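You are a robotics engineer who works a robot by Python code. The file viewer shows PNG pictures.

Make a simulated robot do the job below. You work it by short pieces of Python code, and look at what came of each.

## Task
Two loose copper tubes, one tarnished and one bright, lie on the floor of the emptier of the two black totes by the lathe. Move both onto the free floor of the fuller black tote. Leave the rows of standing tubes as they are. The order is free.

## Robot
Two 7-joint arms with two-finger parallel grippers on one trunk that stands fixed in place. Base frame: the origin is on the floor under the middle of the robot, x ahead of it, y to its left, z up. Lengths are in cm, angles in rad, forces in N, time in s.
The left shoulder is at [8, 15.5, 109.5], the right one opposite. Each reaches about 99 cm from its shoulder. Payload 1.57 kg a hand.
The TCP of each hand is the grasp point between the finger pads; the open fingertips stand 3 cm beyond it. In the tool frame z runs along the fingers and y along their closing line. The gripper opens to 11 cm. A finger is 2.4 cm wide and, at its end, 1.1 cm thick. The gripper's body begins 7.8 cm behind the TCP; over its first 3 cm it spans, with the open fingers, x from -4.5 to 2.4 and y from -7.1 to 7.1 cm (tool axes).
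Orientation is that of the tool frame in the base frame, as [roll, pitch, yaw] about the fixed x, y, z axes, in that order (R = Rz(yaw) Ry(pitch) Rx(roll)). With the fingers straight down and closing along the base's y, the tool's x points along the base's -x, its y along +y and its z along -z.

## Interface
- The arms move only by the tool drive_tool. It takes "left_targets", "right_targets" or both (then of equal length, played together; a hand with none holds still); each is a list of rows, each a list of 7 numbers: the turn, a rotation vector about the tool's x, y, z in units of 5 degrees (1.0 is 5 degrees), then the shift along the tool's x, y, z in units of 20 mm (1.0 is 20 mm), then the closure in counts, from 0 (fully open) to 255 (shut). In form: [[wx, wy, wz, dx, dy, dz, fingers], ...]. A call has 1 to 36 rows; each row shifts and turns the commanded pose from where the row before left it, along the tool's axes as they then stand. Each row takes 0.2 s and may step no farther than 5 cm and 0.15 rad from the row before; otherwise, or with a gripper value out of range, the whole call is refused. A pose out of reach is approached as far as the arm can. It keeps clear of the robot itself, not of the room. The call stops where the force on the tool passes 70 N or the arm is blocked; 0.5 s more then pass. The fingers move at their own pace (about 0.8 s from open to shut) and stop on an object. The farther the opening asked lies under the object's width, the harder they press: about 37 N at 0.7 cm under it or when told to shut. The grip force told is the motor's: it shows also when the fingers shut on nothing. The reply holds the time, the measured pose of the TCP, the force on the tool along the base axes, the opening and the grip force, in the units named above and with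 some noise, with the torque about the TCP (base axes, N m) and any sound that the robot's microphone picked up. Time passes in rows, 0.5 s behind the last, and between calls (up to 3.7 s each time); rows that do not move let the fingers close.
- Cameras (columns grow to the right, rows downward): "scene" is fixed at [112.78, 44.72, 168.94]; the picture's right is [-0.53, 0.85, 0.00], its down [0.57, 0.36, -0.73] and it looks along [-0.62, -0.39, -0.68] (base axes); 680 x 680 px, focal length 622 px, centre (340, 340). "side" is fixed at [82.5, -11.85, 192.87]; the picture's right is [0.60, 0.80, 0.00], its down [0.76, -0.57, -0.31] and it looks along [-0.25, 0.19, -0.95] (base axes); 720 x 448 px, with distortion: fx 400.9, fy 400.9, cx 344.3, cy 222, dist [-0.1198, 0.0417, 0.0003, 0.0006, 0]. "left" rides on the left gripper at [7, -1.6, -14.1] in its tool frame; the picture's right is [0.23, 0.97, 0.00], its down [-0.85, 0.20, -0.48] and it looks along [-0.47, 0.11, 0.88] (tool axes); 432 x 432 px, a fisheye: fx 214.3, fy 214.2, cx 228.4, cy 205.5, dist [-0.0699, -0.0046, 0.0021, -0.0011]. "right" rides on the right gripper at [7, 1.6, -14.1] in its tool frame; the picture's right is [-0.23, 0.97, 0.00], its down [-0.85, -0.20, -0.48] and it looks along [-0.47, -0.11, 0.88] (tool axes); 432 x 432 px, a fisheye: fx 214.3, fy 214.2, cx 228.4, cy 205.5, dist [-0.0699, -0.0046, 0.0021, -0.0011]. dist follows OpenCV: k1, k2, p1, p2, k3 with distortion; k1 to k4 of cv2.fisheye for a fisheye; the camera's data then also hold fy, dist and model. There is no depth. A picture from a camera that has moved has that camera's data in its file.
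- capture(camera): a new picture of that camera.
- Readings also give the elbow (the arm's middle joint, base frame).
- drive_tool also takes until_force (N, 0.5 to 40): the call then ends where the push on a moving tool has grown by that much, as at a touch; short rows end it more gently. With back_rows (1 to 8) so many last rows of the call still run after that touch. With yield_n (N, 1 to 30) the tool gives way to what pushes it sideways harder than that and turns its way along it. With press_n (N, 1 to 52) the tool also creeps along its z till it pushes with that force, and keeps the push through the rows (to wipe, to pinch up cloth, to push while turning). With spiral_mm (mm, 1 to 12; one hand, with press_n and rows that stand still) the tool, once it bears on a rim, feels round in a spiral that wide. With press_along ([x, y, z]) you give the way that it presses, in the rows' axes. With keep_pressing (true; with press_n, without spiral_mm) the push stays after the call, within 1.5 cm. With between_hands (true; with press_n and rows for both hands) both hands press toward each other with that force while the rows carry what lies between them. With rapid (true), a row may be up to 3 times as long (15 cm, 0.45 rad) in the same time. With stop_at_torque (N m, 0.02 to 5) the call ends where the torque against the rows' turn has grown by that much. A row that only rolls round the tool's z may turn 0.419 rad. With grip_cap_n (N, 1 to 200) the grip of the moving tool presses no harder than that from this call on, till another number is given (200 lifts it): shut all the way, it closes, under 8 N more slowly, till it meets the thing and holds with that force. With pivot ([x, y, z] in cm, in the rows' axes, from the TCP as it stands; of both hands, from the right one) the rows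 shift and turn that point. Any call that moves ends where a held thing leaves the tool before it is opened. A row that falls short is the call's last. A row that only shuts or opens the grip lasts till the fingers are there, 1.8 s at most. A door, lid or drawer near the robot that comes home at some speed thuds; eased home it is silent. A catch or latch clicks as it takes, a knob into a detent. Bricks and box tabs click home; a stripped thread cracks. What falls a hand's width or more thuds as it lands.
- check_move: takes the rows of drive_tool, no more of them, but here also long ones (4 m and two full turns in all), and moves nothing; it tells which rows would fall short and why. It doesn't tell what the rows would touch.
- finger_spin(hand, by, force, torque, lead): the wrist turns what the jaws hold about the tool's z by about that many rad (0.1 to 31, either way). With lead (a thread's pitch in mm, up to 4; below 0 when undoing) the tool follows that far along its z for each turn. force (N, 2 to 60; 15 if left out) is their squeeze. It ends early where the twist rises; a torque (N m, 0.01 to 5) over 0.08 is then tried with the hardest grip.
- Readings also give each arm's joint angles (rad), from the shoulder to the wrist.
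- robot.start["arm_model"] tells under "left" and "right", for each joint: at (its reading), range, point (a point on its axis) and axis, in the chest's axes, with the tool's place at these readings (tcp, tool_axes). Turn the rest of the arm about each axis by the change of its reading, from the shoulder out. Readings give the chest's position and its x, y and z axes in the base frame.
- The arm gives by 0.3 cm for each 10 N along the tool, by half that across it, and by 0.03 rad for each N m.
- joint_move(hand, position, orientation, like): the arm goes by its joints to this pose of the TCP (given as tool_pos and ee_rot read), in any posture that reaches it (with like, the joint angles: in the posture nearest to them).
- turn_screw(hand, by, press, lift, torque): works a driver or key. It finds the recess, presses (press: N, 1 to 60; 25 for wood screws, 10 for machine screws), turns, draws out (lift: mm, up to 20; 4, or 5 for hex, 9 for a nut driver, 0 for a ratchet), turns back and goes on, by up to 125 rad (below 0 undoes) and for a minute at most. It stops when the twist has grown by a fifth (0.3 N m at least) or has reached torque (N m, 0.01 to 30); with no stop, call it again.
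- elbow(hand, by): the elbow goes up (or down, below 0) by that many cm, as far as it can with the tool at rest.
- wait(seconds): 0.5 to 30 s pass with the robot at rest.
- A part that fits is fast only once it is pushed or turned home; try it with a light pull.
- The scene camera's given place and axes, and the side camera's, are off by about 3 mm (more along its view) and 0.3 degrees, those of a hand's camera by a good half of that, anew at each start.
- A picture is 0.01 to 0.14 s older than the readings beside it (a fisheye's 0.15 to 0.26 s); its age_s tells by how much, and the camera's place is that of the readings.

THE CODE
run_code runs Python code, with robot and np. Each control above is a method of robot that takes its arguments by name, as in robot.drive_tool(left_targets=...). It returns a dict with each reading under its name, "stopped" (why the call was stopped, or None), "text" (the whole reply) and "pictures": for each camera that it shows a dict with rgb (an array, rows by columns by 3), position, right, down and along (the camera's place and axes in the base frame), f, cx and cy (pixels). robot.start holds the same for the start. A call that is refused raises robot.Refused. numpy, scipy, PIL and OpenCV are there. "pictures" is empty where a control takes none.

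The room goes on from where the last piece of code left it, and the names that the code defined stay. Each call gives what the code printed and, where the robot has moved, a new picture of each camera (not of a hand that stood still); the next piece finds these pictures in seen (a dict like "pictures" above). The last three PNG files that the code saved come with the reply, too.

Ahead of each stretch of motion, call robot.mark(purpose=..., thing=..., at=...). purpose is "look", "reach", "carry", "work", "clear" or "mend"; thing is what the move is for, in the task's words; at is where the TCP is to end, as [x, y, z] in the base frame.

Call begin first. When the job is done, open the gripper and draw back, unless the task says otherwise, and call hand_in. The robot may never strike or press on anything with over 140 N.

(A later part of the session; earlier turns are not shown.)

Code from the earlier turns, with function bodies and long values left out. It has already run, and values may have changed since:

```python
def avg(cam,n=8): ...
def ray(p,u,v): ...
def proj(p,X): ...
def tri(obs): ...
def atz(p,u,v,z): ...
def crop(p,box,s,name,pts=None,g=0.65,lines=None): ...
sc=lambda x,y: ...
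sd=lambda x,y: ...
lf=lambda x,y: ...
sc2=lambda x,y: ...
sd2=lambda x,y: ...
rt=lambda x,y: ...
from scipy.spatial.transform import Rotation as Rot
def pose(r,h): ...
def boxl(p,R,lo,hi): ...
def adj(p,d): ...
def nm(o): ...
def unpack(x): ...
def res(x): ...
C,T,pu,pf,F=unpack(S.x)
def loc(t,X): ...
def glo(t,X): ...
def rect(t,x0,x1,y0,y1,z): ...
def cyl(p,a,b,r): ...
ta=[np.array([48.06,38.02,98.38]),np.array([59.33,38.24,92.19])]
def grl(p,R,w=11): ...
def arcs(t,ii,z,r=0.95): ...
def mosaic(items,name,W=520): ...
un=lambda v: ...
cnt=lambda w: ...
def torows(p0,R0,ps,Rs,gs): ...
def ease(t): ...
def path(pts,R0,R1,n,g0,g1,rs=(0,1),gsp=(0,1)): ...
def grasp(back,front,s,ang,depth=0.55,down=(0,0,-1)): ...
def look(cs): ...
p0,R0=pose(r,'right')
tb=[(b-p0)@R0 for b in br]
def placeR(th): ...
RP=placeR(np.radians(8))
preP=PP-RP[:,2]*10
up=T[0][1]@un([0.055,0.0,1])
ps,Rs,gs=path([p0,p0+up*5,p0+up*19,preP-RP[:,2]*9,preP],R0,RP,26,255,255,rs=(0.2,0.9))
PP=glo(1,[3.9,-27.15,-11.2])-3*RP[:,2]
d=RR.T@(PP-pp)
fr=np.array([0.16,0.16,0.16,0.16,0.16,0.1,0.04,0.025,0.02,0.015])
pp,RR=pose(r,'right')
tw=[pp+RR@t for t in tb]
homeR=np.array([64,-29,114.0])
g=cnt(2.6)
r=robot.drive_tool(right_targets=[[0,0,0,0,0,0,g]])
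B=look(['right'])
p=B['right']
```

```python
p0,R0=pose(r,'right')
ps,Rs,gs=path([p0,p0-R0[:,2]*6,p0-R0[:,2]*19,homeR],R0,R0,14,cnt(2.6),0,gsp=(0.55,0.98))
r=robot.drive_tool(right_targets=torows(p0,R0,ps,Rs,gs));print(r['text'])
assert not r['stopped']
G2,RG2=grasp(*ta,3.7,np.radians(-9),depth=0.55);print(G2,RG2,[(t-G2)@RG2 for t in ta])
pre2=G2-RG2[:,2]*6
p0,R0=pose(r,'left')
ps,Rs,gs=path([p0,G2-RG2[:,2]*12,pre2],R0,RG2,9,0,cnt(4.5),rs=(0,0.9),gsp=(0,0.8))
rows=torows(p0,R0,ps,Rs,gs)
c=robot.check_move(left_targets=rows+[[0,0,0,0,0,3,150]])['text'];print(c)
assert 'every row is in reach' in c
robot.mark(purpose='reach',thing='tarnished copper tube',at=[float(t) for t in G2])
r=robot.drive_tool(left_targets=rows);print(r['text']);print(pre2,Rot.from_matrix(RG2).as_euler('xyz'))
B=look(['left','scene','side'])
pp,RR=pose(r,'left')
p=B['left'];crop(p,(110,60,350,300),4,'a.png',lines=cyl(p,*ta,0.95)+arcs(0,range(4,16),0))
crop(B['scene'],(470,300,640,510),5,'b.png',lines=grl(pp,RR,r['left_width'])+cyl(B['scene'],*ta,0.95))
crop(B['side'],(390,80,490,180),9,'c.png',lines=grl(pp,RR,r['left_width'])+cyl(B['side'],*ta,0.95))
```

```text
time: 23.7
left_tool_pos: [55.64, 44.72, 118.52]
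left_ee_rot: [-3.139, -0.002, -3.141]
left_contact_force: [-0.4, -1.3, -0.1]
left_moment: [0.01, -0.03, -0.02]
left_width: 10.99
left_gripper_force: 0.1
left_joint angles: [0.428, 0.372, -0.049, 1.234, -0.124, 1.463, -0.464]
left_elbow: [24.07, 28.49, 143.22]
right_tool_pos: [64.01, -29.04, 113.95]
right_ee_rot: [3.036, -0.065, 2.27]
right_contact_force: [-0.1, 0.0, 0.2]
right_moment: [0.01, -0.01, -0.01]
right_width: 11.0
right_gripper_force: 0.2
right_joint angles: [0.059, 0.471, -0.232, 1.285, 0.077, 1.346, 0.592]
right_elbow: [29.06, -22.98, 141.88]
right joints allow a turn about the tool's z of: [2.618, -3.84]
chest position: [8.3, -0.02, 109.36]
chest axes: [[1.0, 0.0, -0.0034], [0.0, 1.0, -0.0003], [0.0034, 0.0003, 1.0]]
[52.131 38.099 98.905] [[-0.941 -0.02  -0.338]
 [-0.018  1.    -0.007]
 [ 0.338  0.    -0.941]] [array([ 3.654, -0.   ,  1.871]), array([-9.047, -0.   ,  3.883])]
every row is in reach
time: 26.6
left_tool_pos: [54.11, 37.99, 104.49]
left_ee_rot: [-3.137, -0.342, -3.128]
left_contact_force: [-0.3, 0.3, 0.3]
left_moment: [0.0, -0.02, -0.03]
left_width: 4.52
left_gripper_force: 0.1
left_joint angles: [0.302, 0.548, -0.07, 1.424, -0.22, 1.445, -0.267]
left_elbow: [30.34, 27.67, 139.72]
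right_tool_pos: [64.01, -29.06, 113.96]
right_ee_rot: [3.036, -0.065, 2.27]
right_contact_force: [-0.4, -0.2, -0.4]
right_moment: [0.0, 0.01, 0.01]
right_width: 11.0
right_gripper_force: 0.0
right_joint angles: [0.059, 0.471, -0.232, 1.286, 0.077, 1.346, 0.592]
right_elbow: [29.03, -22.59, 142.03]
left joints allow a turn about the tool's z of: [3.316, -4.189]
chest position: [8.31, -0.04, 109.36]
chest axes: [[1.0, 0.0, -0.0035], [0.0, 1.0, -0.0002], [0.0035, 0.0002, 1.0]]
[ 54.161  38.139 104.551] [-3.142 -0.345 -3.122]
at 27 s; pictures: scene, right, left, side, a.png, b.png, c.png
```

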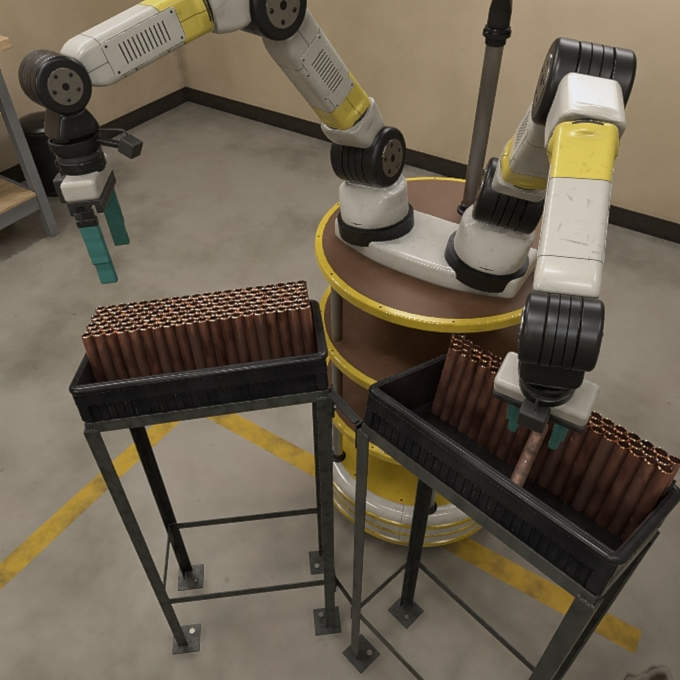

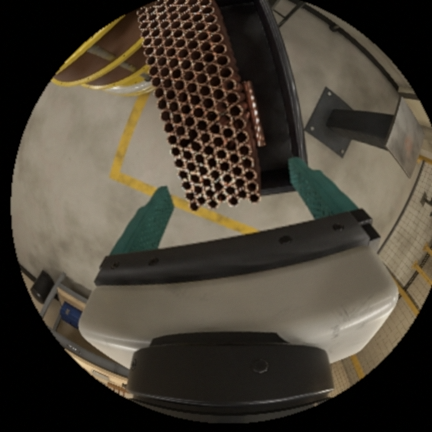

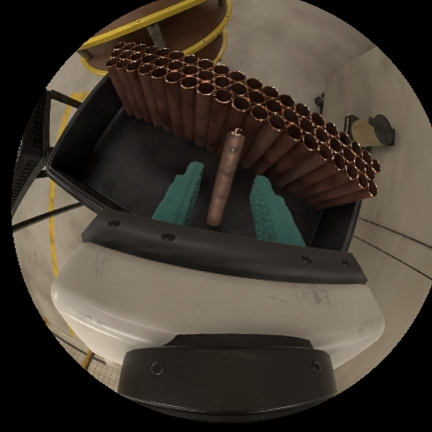

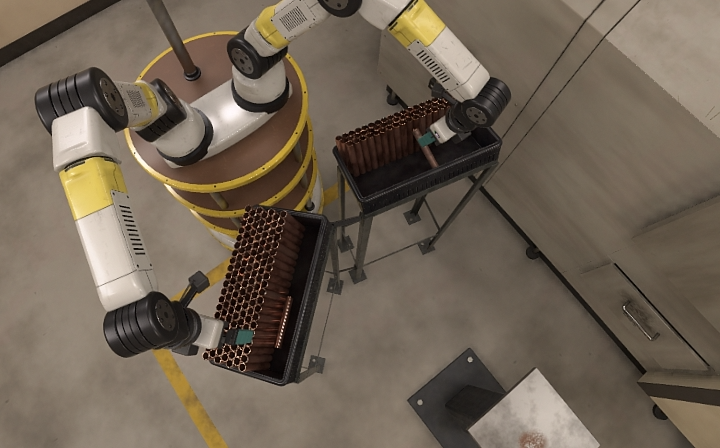

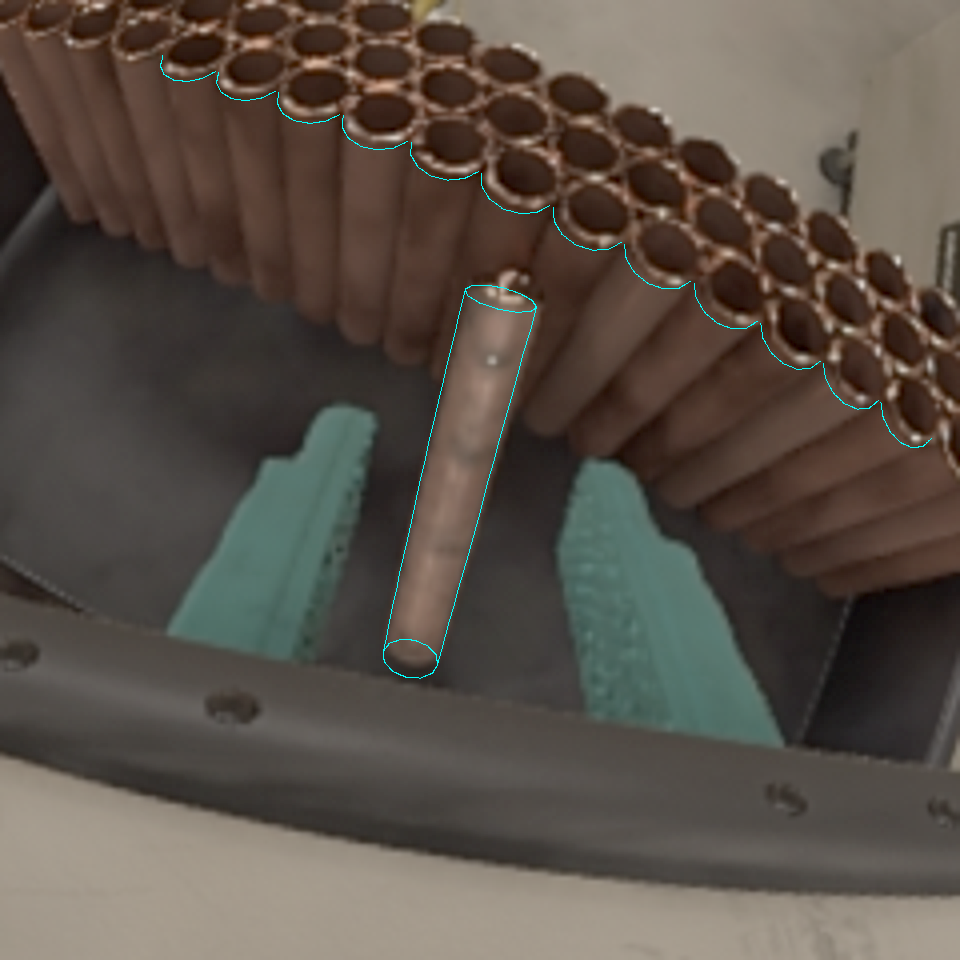

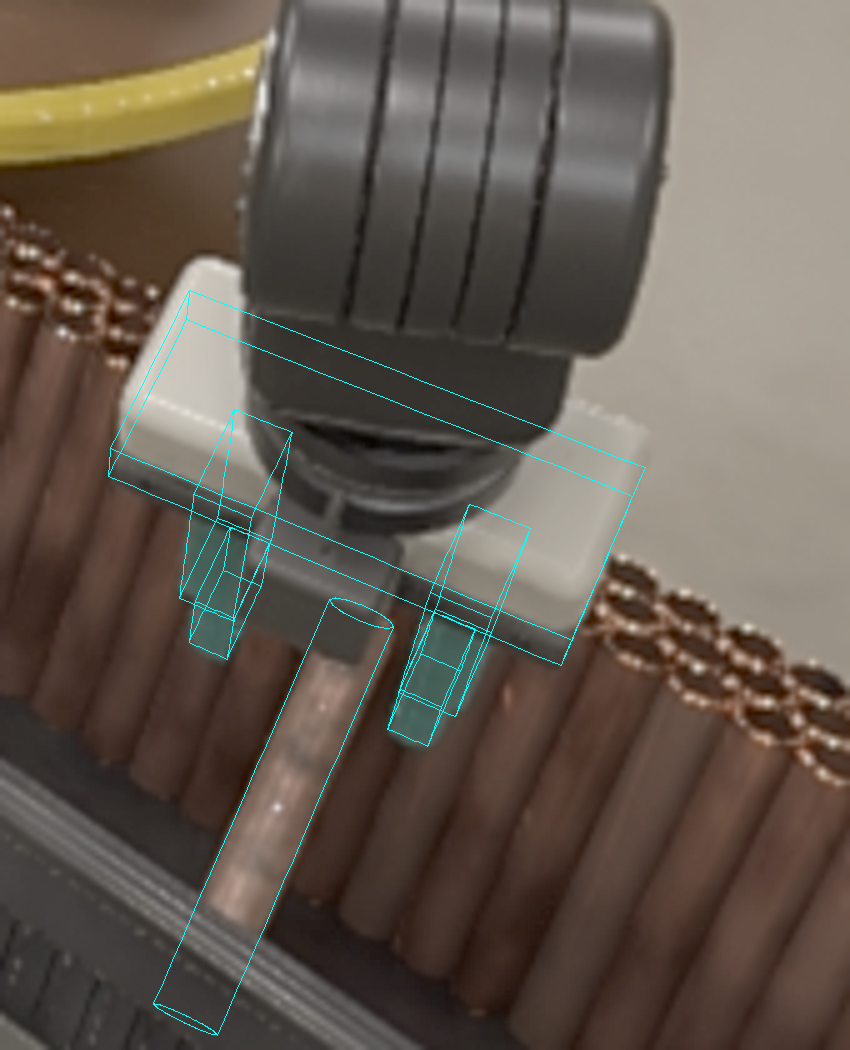

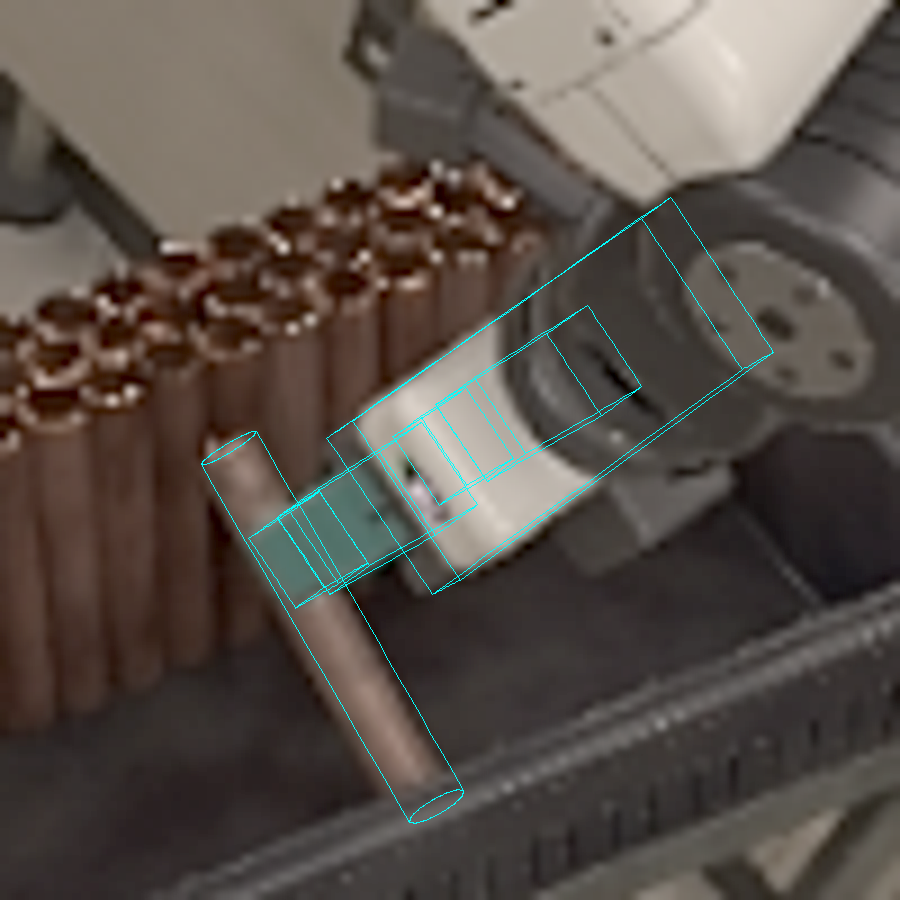

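```python
Gt=G2+RG2[:,2]*0.2+np.array([0,-0.03,0])
cl=[loc(0,Gt+RG2@[1.2,s*3.4,3]) for s in (1,-1)];print(cl);assert min(c[0] for c in cl)>1.7
d=RR.T@(Gt-pp);g=cnt(4.5)
r=robot.drive_tool(left_targets=[[0,0,0]+[float(t) for t in d*f/2]+[g] for f in np.diff(ease(np.arange(7)/6))]);print(r['left_tool_pos'],r['left_contact_force'],r['stopped'],Gt)
assert not r['stopped']
r=robot.drive_tool(left_targets=[[0,0,0,0,0,0,255]]);print(r['text'])
B=look(['left','scene','side'])
pp,RR=pose(r,'left')
p=B['left'];crop(p,(110,60,350,300),4,'a.png',lines=cyl(p,*ta,0.95))
crop(B['side'],(390,80,490,180),9,'c.png',lines=cyl(B['side'],*ta,0.95))
```

```text
[array([ 2.11, 21.75, -5.1 ]), array([ 3.94, 15.2 , -5.16])]
[51.93, 38.18, 98.87] [0.6, 0.6, 0.3] None [52.064 38.068 98.716]
time: 29.2
left_tool_pos: [51.96, 38.17, 98.9]
left_ee_rot: [3.137, -0.348, -3.125]
left_contact_force: [0.3, -0.1, 0.4]
left_mean force: [0.01, 0.07, -0.1]
left_moment: [0.0, 0.0, -0.02]
left_width: 1.81
left_gripper_force: 36.5
left_joint angles: [0.318, 0.565, -0.082, 1.564, -0.234, 1.288, -0.251]
left_elbow: [31.02, 28.38, 138.77]
right_tool_pos: [64.01, -29.06, 113.96]
right_ee_rot: [3.036, -0.065, 2.27]
right_contact_force: [0.8, 0.6, -0.2]
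right_mean force: [-0.34, 0.41, 0.26]
right_moment: [-0.01, 0.0, 0.0]
right_width: 11.0
right_gripper_force: 0.0
right_joint angles: [0.059, 0.469, -0.232, 1.286, 0.077, 1.346, 0.59]
right_elbow: [29.03, -22.59, 142.03]
left joints allow a turn about the tool's z of: [3.491, -4.363]
chest position: [8.32, -0.04, 109.36]
chest axes: [[1.0, 0.0, -0.0036], [0.0, 1.0, -0.0002], [0.0036, 0.0002, 1.0]]
at 29 s; pictures: scene, left, side, a.png, c.png
```

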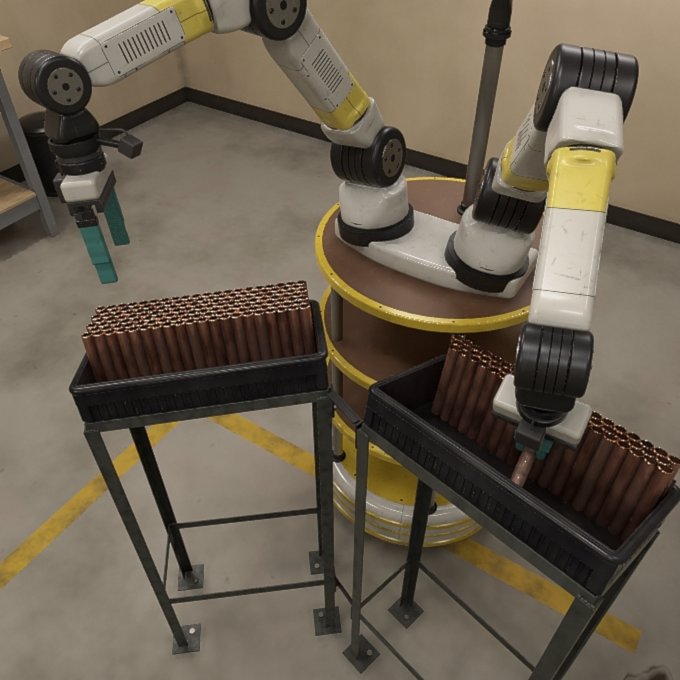

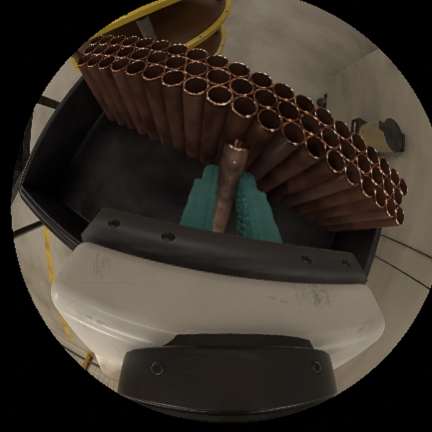

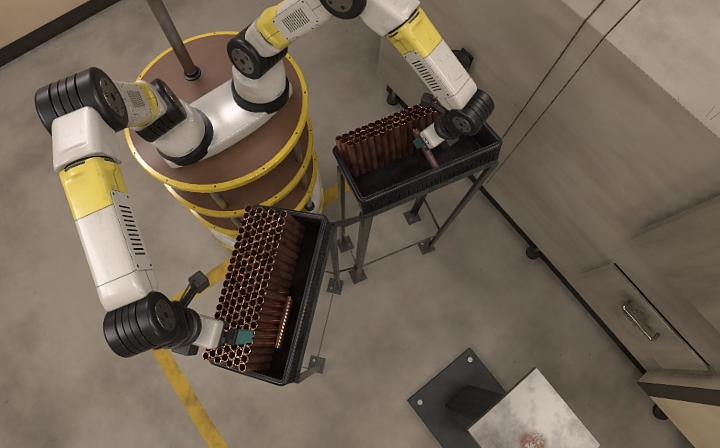

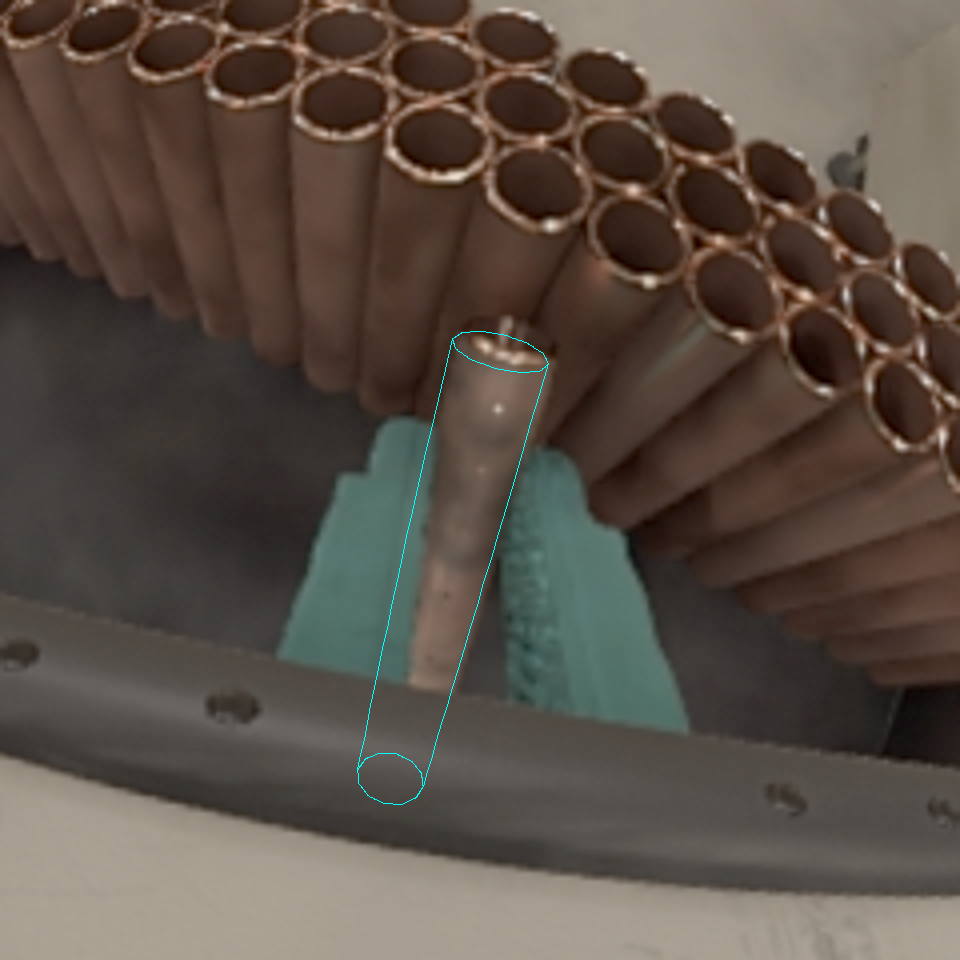

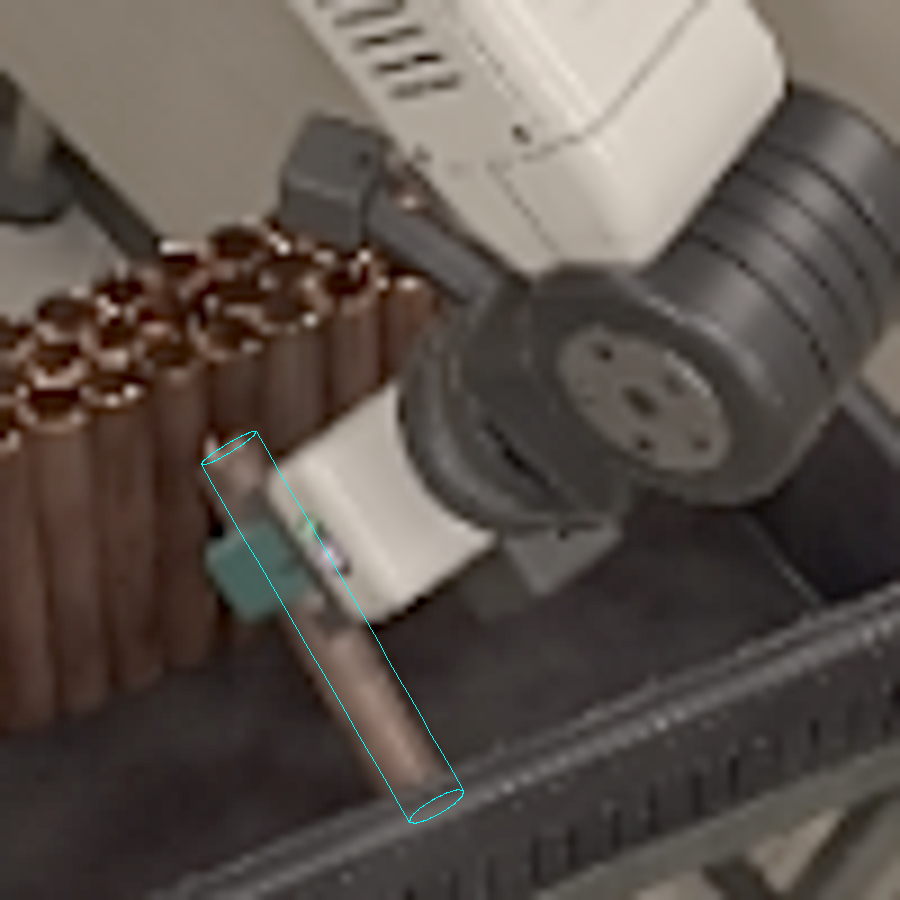

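```python
p0,R0=pose(r,'left')
tt=[(b-p0)@R0 for b in ta];print(tt)
for t in tt: t[1]=0
tt[1][2]+=0.25
PP2=glo(1,[3.9,-5.8,-11.15])-3*RP[:,2];preP2=PP2-RP[:,2]*10-RP[:,1]*0.2
up=T[0][1]@un([0.16,0.0,1])
ps,Rs,gs=path([p0,p0+up*4,p0+up*15,preP2-RP[:,2]*8,preP2],R0,RP,23,255,255,rs=(0.13,0.9))
for q,Q in zip(ps,Rs): print(q.round(1),[loc(0,q+Q@t).round(1) for t in tt],[loc(1,q+Q@t).round(1) for t in tt])
rows=torows(p0,R0,ps,Rs,gs);print(np.abs(np.linalg.norm(np.array(rows)[:,3:6],axis=1)).max()*2,np.linalg.norm(np.array(rows)[:,:3],axis=1).max()*np.radians(5))
print(robot.check_move(left_targets=rows+[[0,0,0,0,0,5,255]])['text'])
```

```text
[array([ 3.491, -0.094,  1.819]), array([-9.217, -0.07 ,  3.794])]
[51.9 38.2 99.2] [array([ 1.9, 18.2, -2.3]), array([ 10.5,  20.7, -11.6])] [array([ 25.4,  32. , -11.3]), array([ 32.5,  24.5, -19.1])]
[ 51.8  38.1 100. ] [array([ 2. , 18.2, -1.5]), array([ 10.6,  20.7, -10.8])] [array([ 25.5,  32.1, -10.5]), array([ 32.6,  24.6, -18.3])]
[ 51.7  38.1 101.3] [array([ 2.2, 18.2, -0.2]), array([10.8, 20.7, -9.5])] [array([25.7, 32.2, -9.1]), array([ 32.7,  24.7, -17. ])]
[ 51.4  38.  103.1] [array([ 2.5, 18.2,  1.6]), array([11.2, 20.7, -7.6])] [array([25.9, 32.4, -7.3]), array([ 32.9,  25. , -15.1])]
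[ 51.1  37.9 105.4] [array([ 2.9, 18.2,  3.9]), array([11.5, 20.7, -5.4])] [array([26.2, 32.7, -5. ]), array([ 33.2,  25.2, -12.8])]
[ 50.8  37.8 108.2] [array([ 3.3, 18.4,  6.6]), array([12.1, 20.5, -2.6])] [array([26.6, 33.1, -2.4]), array([ 33.4,  25.3, -10. ])]
[ 50.6  36.3 110.7] [array([ 4.1, 17.2,  9. ]), array([13.3, 18.7,  0. ])] [array([26.2, 32.4,  0.3]), array([32.8, 24. , -7. ])]
[ 50.8  33.1 112. ] [array([ 5.4, 14.6, 10. ]), array([14.9, 15.3,  1.3])] [array([24.9, 30.1,  2. ]), array([31.1, 21.1, -4.9])]
[ 51.2  29.5 112.6] [array([ 6.7, 11.5, 10.4]), array([16.5, 11.4,  2. ])] [array([23.3, 27.4,  3.1]), array([29. , 17.7, -3.3])]
[ 51.5  25.7 112.9] [array([ 8.1,  8.2, 10.5]), array([18.1,  7.2,  2.3])] [array([21.5, 24.3,  4. ]), array([26.7, 14.1, -2. ])]
[ 52.   21.7 113. ] [array([ 9.6,  4.7, 10.3]), array([19.7,  2.9,  2.5])] [array([19.7, 21.2,  4.6]), array([24.2, 10.4, -0.8])]
[ 52.4  17.7 112.9] [array([11. ,  1.3, 10. ]), array([21.2, -1.5,  2.5])] [array([17.8, 17.9,  5.1]), array([21.7,  6.6,  0.2])]
[ 52.9  13.8 112.8] [array([12.5, -2.2,  9.5]), array([22.7, -5.8,  2.5])] [array([16. , 14.7,  5.6]), array([19.2,  3. ,  1.2])]
[ 53.3   9.9 112.5] [array([13.9, -5.5,  9. ]), array([ 24. , -10. ,   2.3])] [array([14.2, 11.5,  5.8]), array([16.6, -0.5,  1.9])]
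[ 53.8   6.3 112. ] [array([15.2, -8.7,  8.3]), array([ 25.1, -14. ,   2. ])] [array([12.4,  8.4,  5.9]), array([14.2, -3.9,  2.5])]
[ 54.2   3.  111.3] [array([ 16.4, -11.7,   7.4]), array([ 26.1, -17.7,   1.4])] [array([10.8,  5.6,  5.8]), array([11.8, -6.9,  2.8])]
[ 54.6  -0.  110.5] [array([ 17.4, -14.3,   6.3]), array([ 26.9, -21. ,   0.7])] [array([9.2, 3. , 5.4]), array([ 9.7, -9.6,  2.7])]
[ 54.9  -2.5 109.3] [array([ 18.1, -16.5,   5. ]), array([ 27.4, -23.8,  -0.3])] [array([7.9, 0.8, 4.6]), array([  7.8, -11.9,   2.3])]
[ 55.2  -4.3 107.9] [array([ 18.4, -18.3,   3.6]), array([ 27.7, -25.6,  -1.7])] [array([ 6.7, -0.8,  3.5]), array([  6.4, -13.5,   1.3])]
[ 55.4  -5.3 106.4] [array([ 18.5, -19.3,   2. ]), array([ 27.7, -26.6,  -3.2])] [array([ 5.9, -1.8,  2.2]), array([  5.6, -14.5,   0. ])]
[ 55.5  -5.6 105.1] [array([ 18.3, -19.7,   0.8]), array([ 27.5, -27. ,  -4.5])] [array([ 5.5, -2.2,  1. ]), array([  5.2, -14.9,  -1.2])]
[ 55.5  -5.6 104.2] [array([ 18.1, -19.7,  -0. ]), array([ 27.3, -27.1,  -5.3])] [array([ 5.3, -2.3,  0.2]), array([  5., -15.,  -2.])]
[ 55.5  -5.6 104. ] [array([ 18. , -19.7,  -0.3]), array([ 27.2, -27.1,  -5.6])] [array([ 5.3, -2.3, -0. ]), array([  5. , -15. ,  -2.2])]
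4.017588171734411 0.08415242858935974
every row is in reach
at 29 s; pictures: scene, side
```

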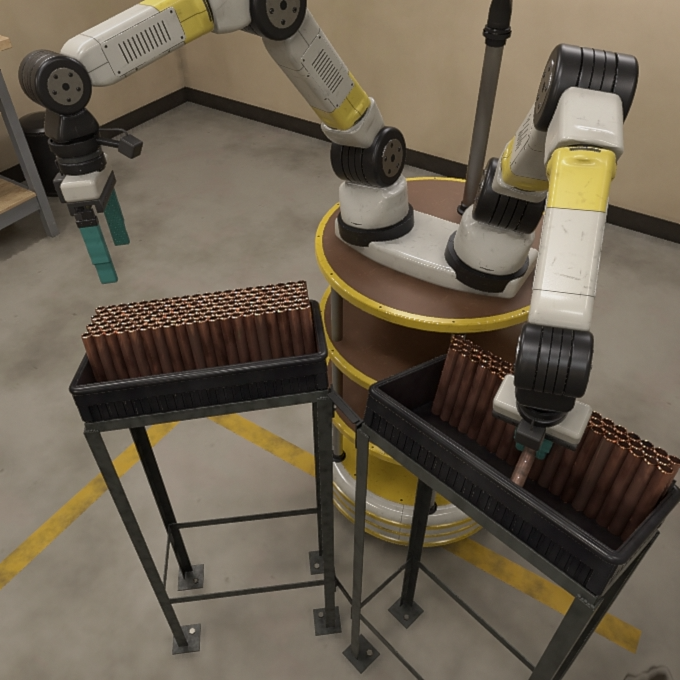

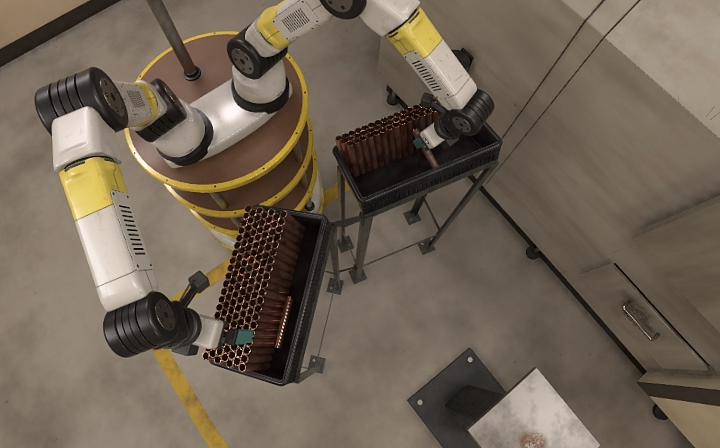

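```python
robot.mark(purpose='carry',thing='tarnished copper tube',at=[float(t) for t in PP2])
r=robot.drive_tool(left_targets=rows);print(r['text']);print(preP2)
B=look(['left','scene','side','right'])
pp,RR=pose(r,'left');tw=[pp+RR@t for t in tt]
p=B['left'];crop(p,(90,20,350,280),4,'a.png',lines=cyl(p,*tw,0.95)+arcs(1,range(-9,1),0)+arcs(1,range(-8,1,2),-12.9)+[(glo(1,[8.0,-17,-4.5]),glo(1,[8.0,1.5,-4.5]))])
crop(B['scene'],(160,220,360,430),5,'b.png',lines=grl(pp,RR,r['left_width'])+cyl(B['scene'],*tw,0.95))
p=B['side'];crop(p,(220,190,360,390),5,'c.png',lines=cyl(p,*tw,0.95)+cyl(p,glo(1,[1.95,-18.5,-12]),glo(1,[1.95,-31.5,-12]),0.95))
```

```text
time: 34.7
left_tool_pos: [55.79, -5.71, 103.99]
left_ee_rot: [3.038, -0.065, 2.273]
left_contact_force: [-0.2, 0.6, -0.2]
left_moment: [0.03, 0.01, 0.01]
left_width: 1.81
left_gripper_force: 37.0
left_joint angles: [-0.332, 0.536, 0.262, 1.672, -0.435, 1.108, -0.08]
left_elbow: [29.77, 11.97, 142.38]
right_tool_pos: [64.05, -29.11, 113.91]
right_ee_rot: [3.035, -0.065, 2.27]
right_contact_force: [0.7, 0.5, 1.1]
right_moment: [0.0, -0.01, -0.02]
right_width: 11.0
right_gripper_force: 0.1
right_joint angles: [0.059, 0.471, -0.232, 1.286, 0.077, 1.346, 0.592]
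right_elbow: [29.03, -22.59, 142.03]
left joints allow a turn about the tool's z of: [3.316, -3.84]
chest position: [8.47, -0.02, 109.58]
chest axes: [[1.0, 0.0, -0.0035], [0.0, 1.0, 0.0008], [0.0035, -0.0008, 1.0]]
[ 55.519  -5.576 103.976]
at 35 s; pictures: scene, left, side, a.png, b.png, c.png
```

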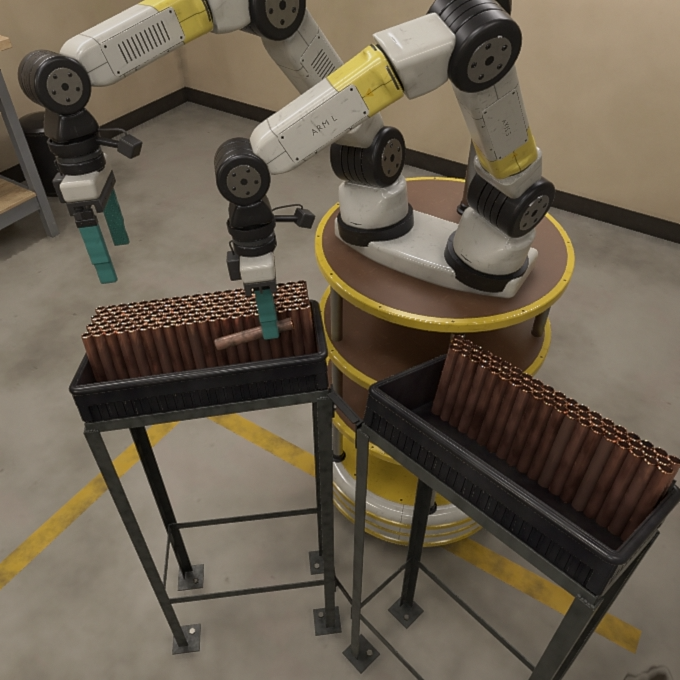

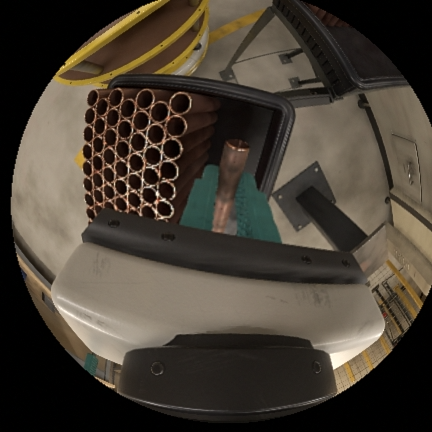

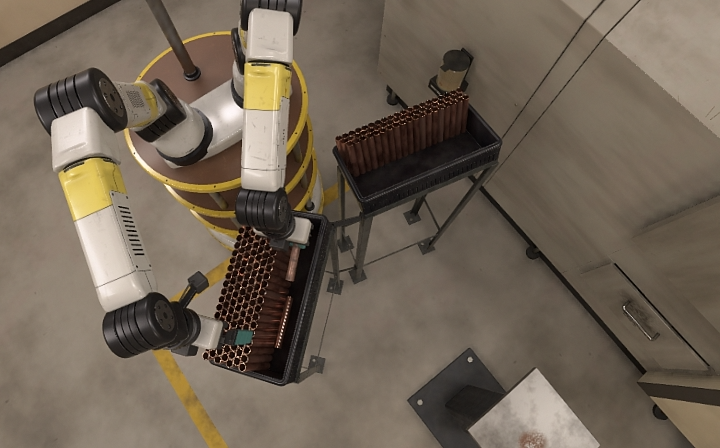

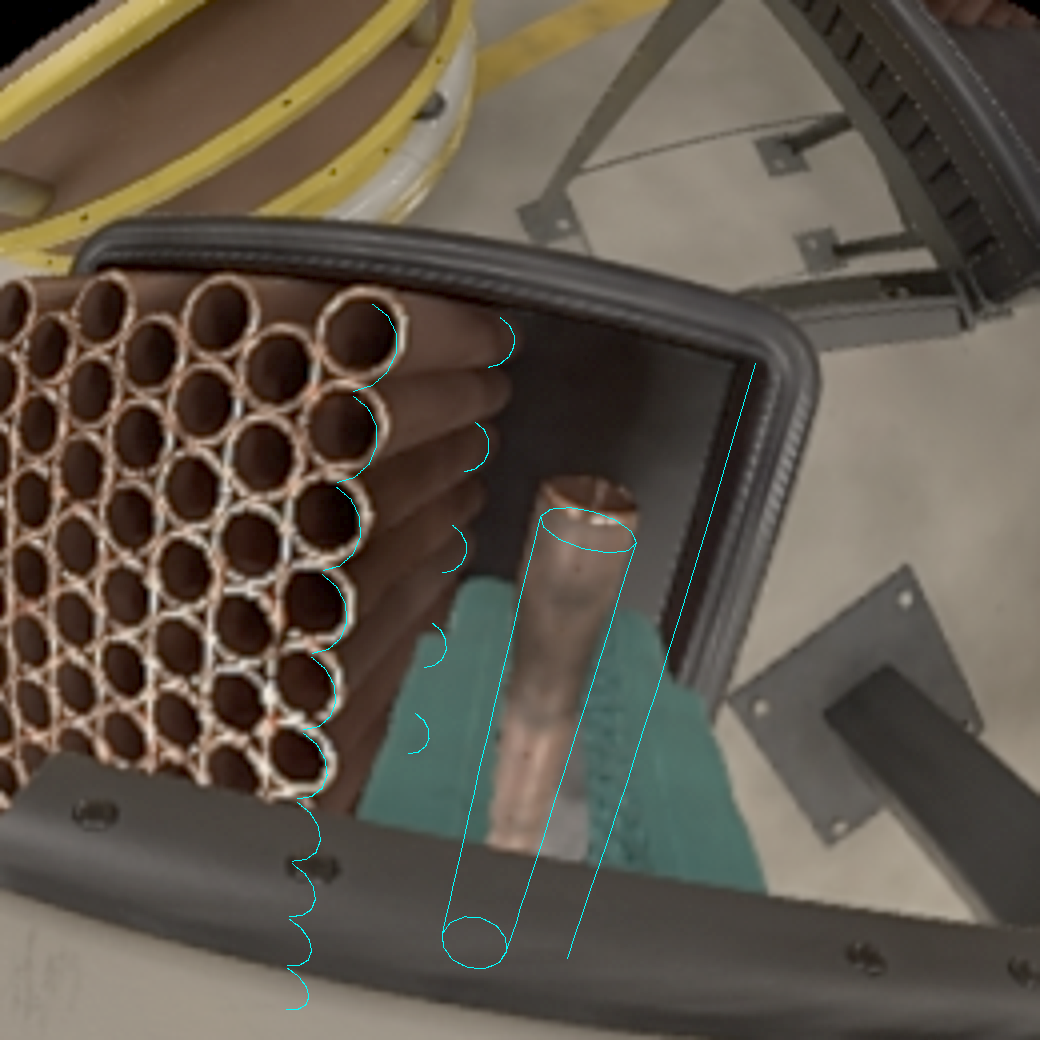

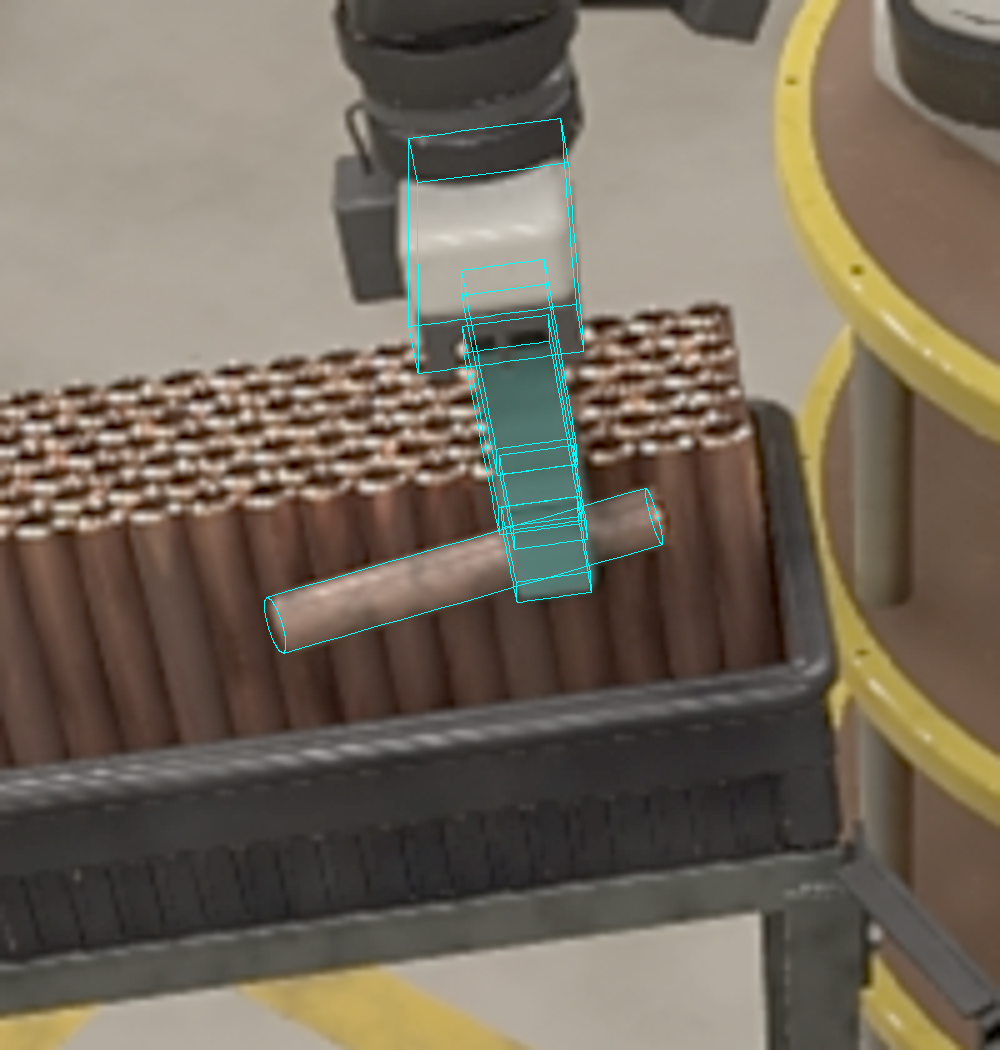

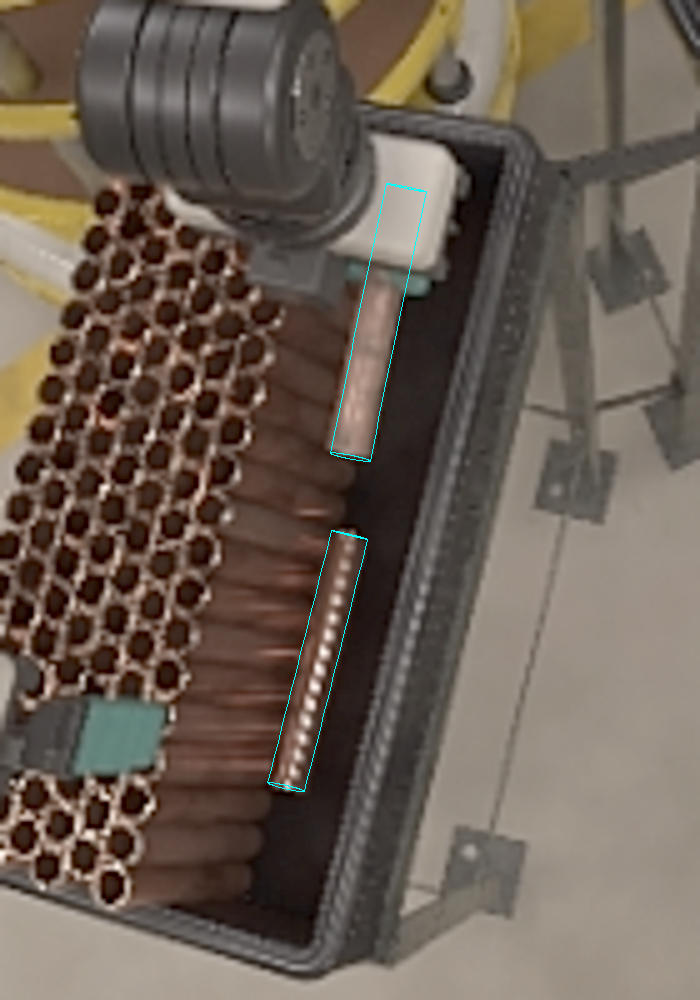

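```python
print(loc(1,pp+RR@[0,0,3]))
PP2=glo(1,[4.0,-5.9,-11.15])-3*RP[:,2]
d=RR.T@(PP2-pp);print(d)
r=robot.drive_tool(left_targets=[[0,0,0]+[float(t) for t in d*f/2]+[255] for f in fr],until_force=3);print(r['text'])
pp,RR=pose(r,'left');tw=[pp+RR@t for t in tt];print(loc(1,pp+RR@[0,0,3]),loc(1,tw))
B=look(['left','right','side'])
p=B['left'];crop(p,(90,20,350,280),4,'a.png')
p=B['right'];crop(p,(170,0,330,200),5,'b.png',lines=cyl(p,*tw,0.95))
p=B['side'];crop(p,(220,190,360,390),5,'c.png',lines=cyl(p,*tw,0.95))
```

```text
[ 5.23 -6.09 -1.22]
[ 0.214  0.132 10.007]
time: 39.6
left_tool_pos: [55.99, -4.16, 94.67]
left_ee_rot: [3.038, -0.065, 2.273]
left_contact_force: [-0.4, 0.4, -0.3]
left_moment: [-0.01, 0.0, 0.0]
left_width: 1.81
left_gripper_force: 36.9
left_joint angles: [-0.297, 0.648, 0.234, 1.782, -0.524, 0.895, -0.016]
left_elbow: [33.26, 11.75, 139.73]
right_tool_pos: [64.05, -29.11, 113.9]
right_ee_rot: [3.036, -0.065, 2.27]
right_contact_force: [-0.2, 1.2, 0.8]
right_moment: [-0.02, -0.01, -0.02]
right_width: 11.0
right_gripper_force: 0.0
right_joint angles: [0.059, 0.471, -0.232, 1.286, 0.077, 1.346, 0.592]
right_elbow: [29.03, -22.59, 142.03]
left joints allow a turn about the tool's z of: [3.316, -3.84]
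chest position: [8.48, -0.02, 109.58]
chest axes: [[1.0, 0.0, -0.0035], [0.0, 1.0, 0.0008], [0.0035, -0.0008, 1.0]]
stopped in row 10 (left hand): the force on the tool changed by as much as was asked; the commanded pose now lies on the row's line, as far along as the tool got
[  4.14  -5.68 -10.6 ] [[  4.29  -2.18  -9.44]
 [  4.02 -14.9  -11.6 ]]
at 40 s; pictures: scene, left, side, a.png, b.png, c.png
```

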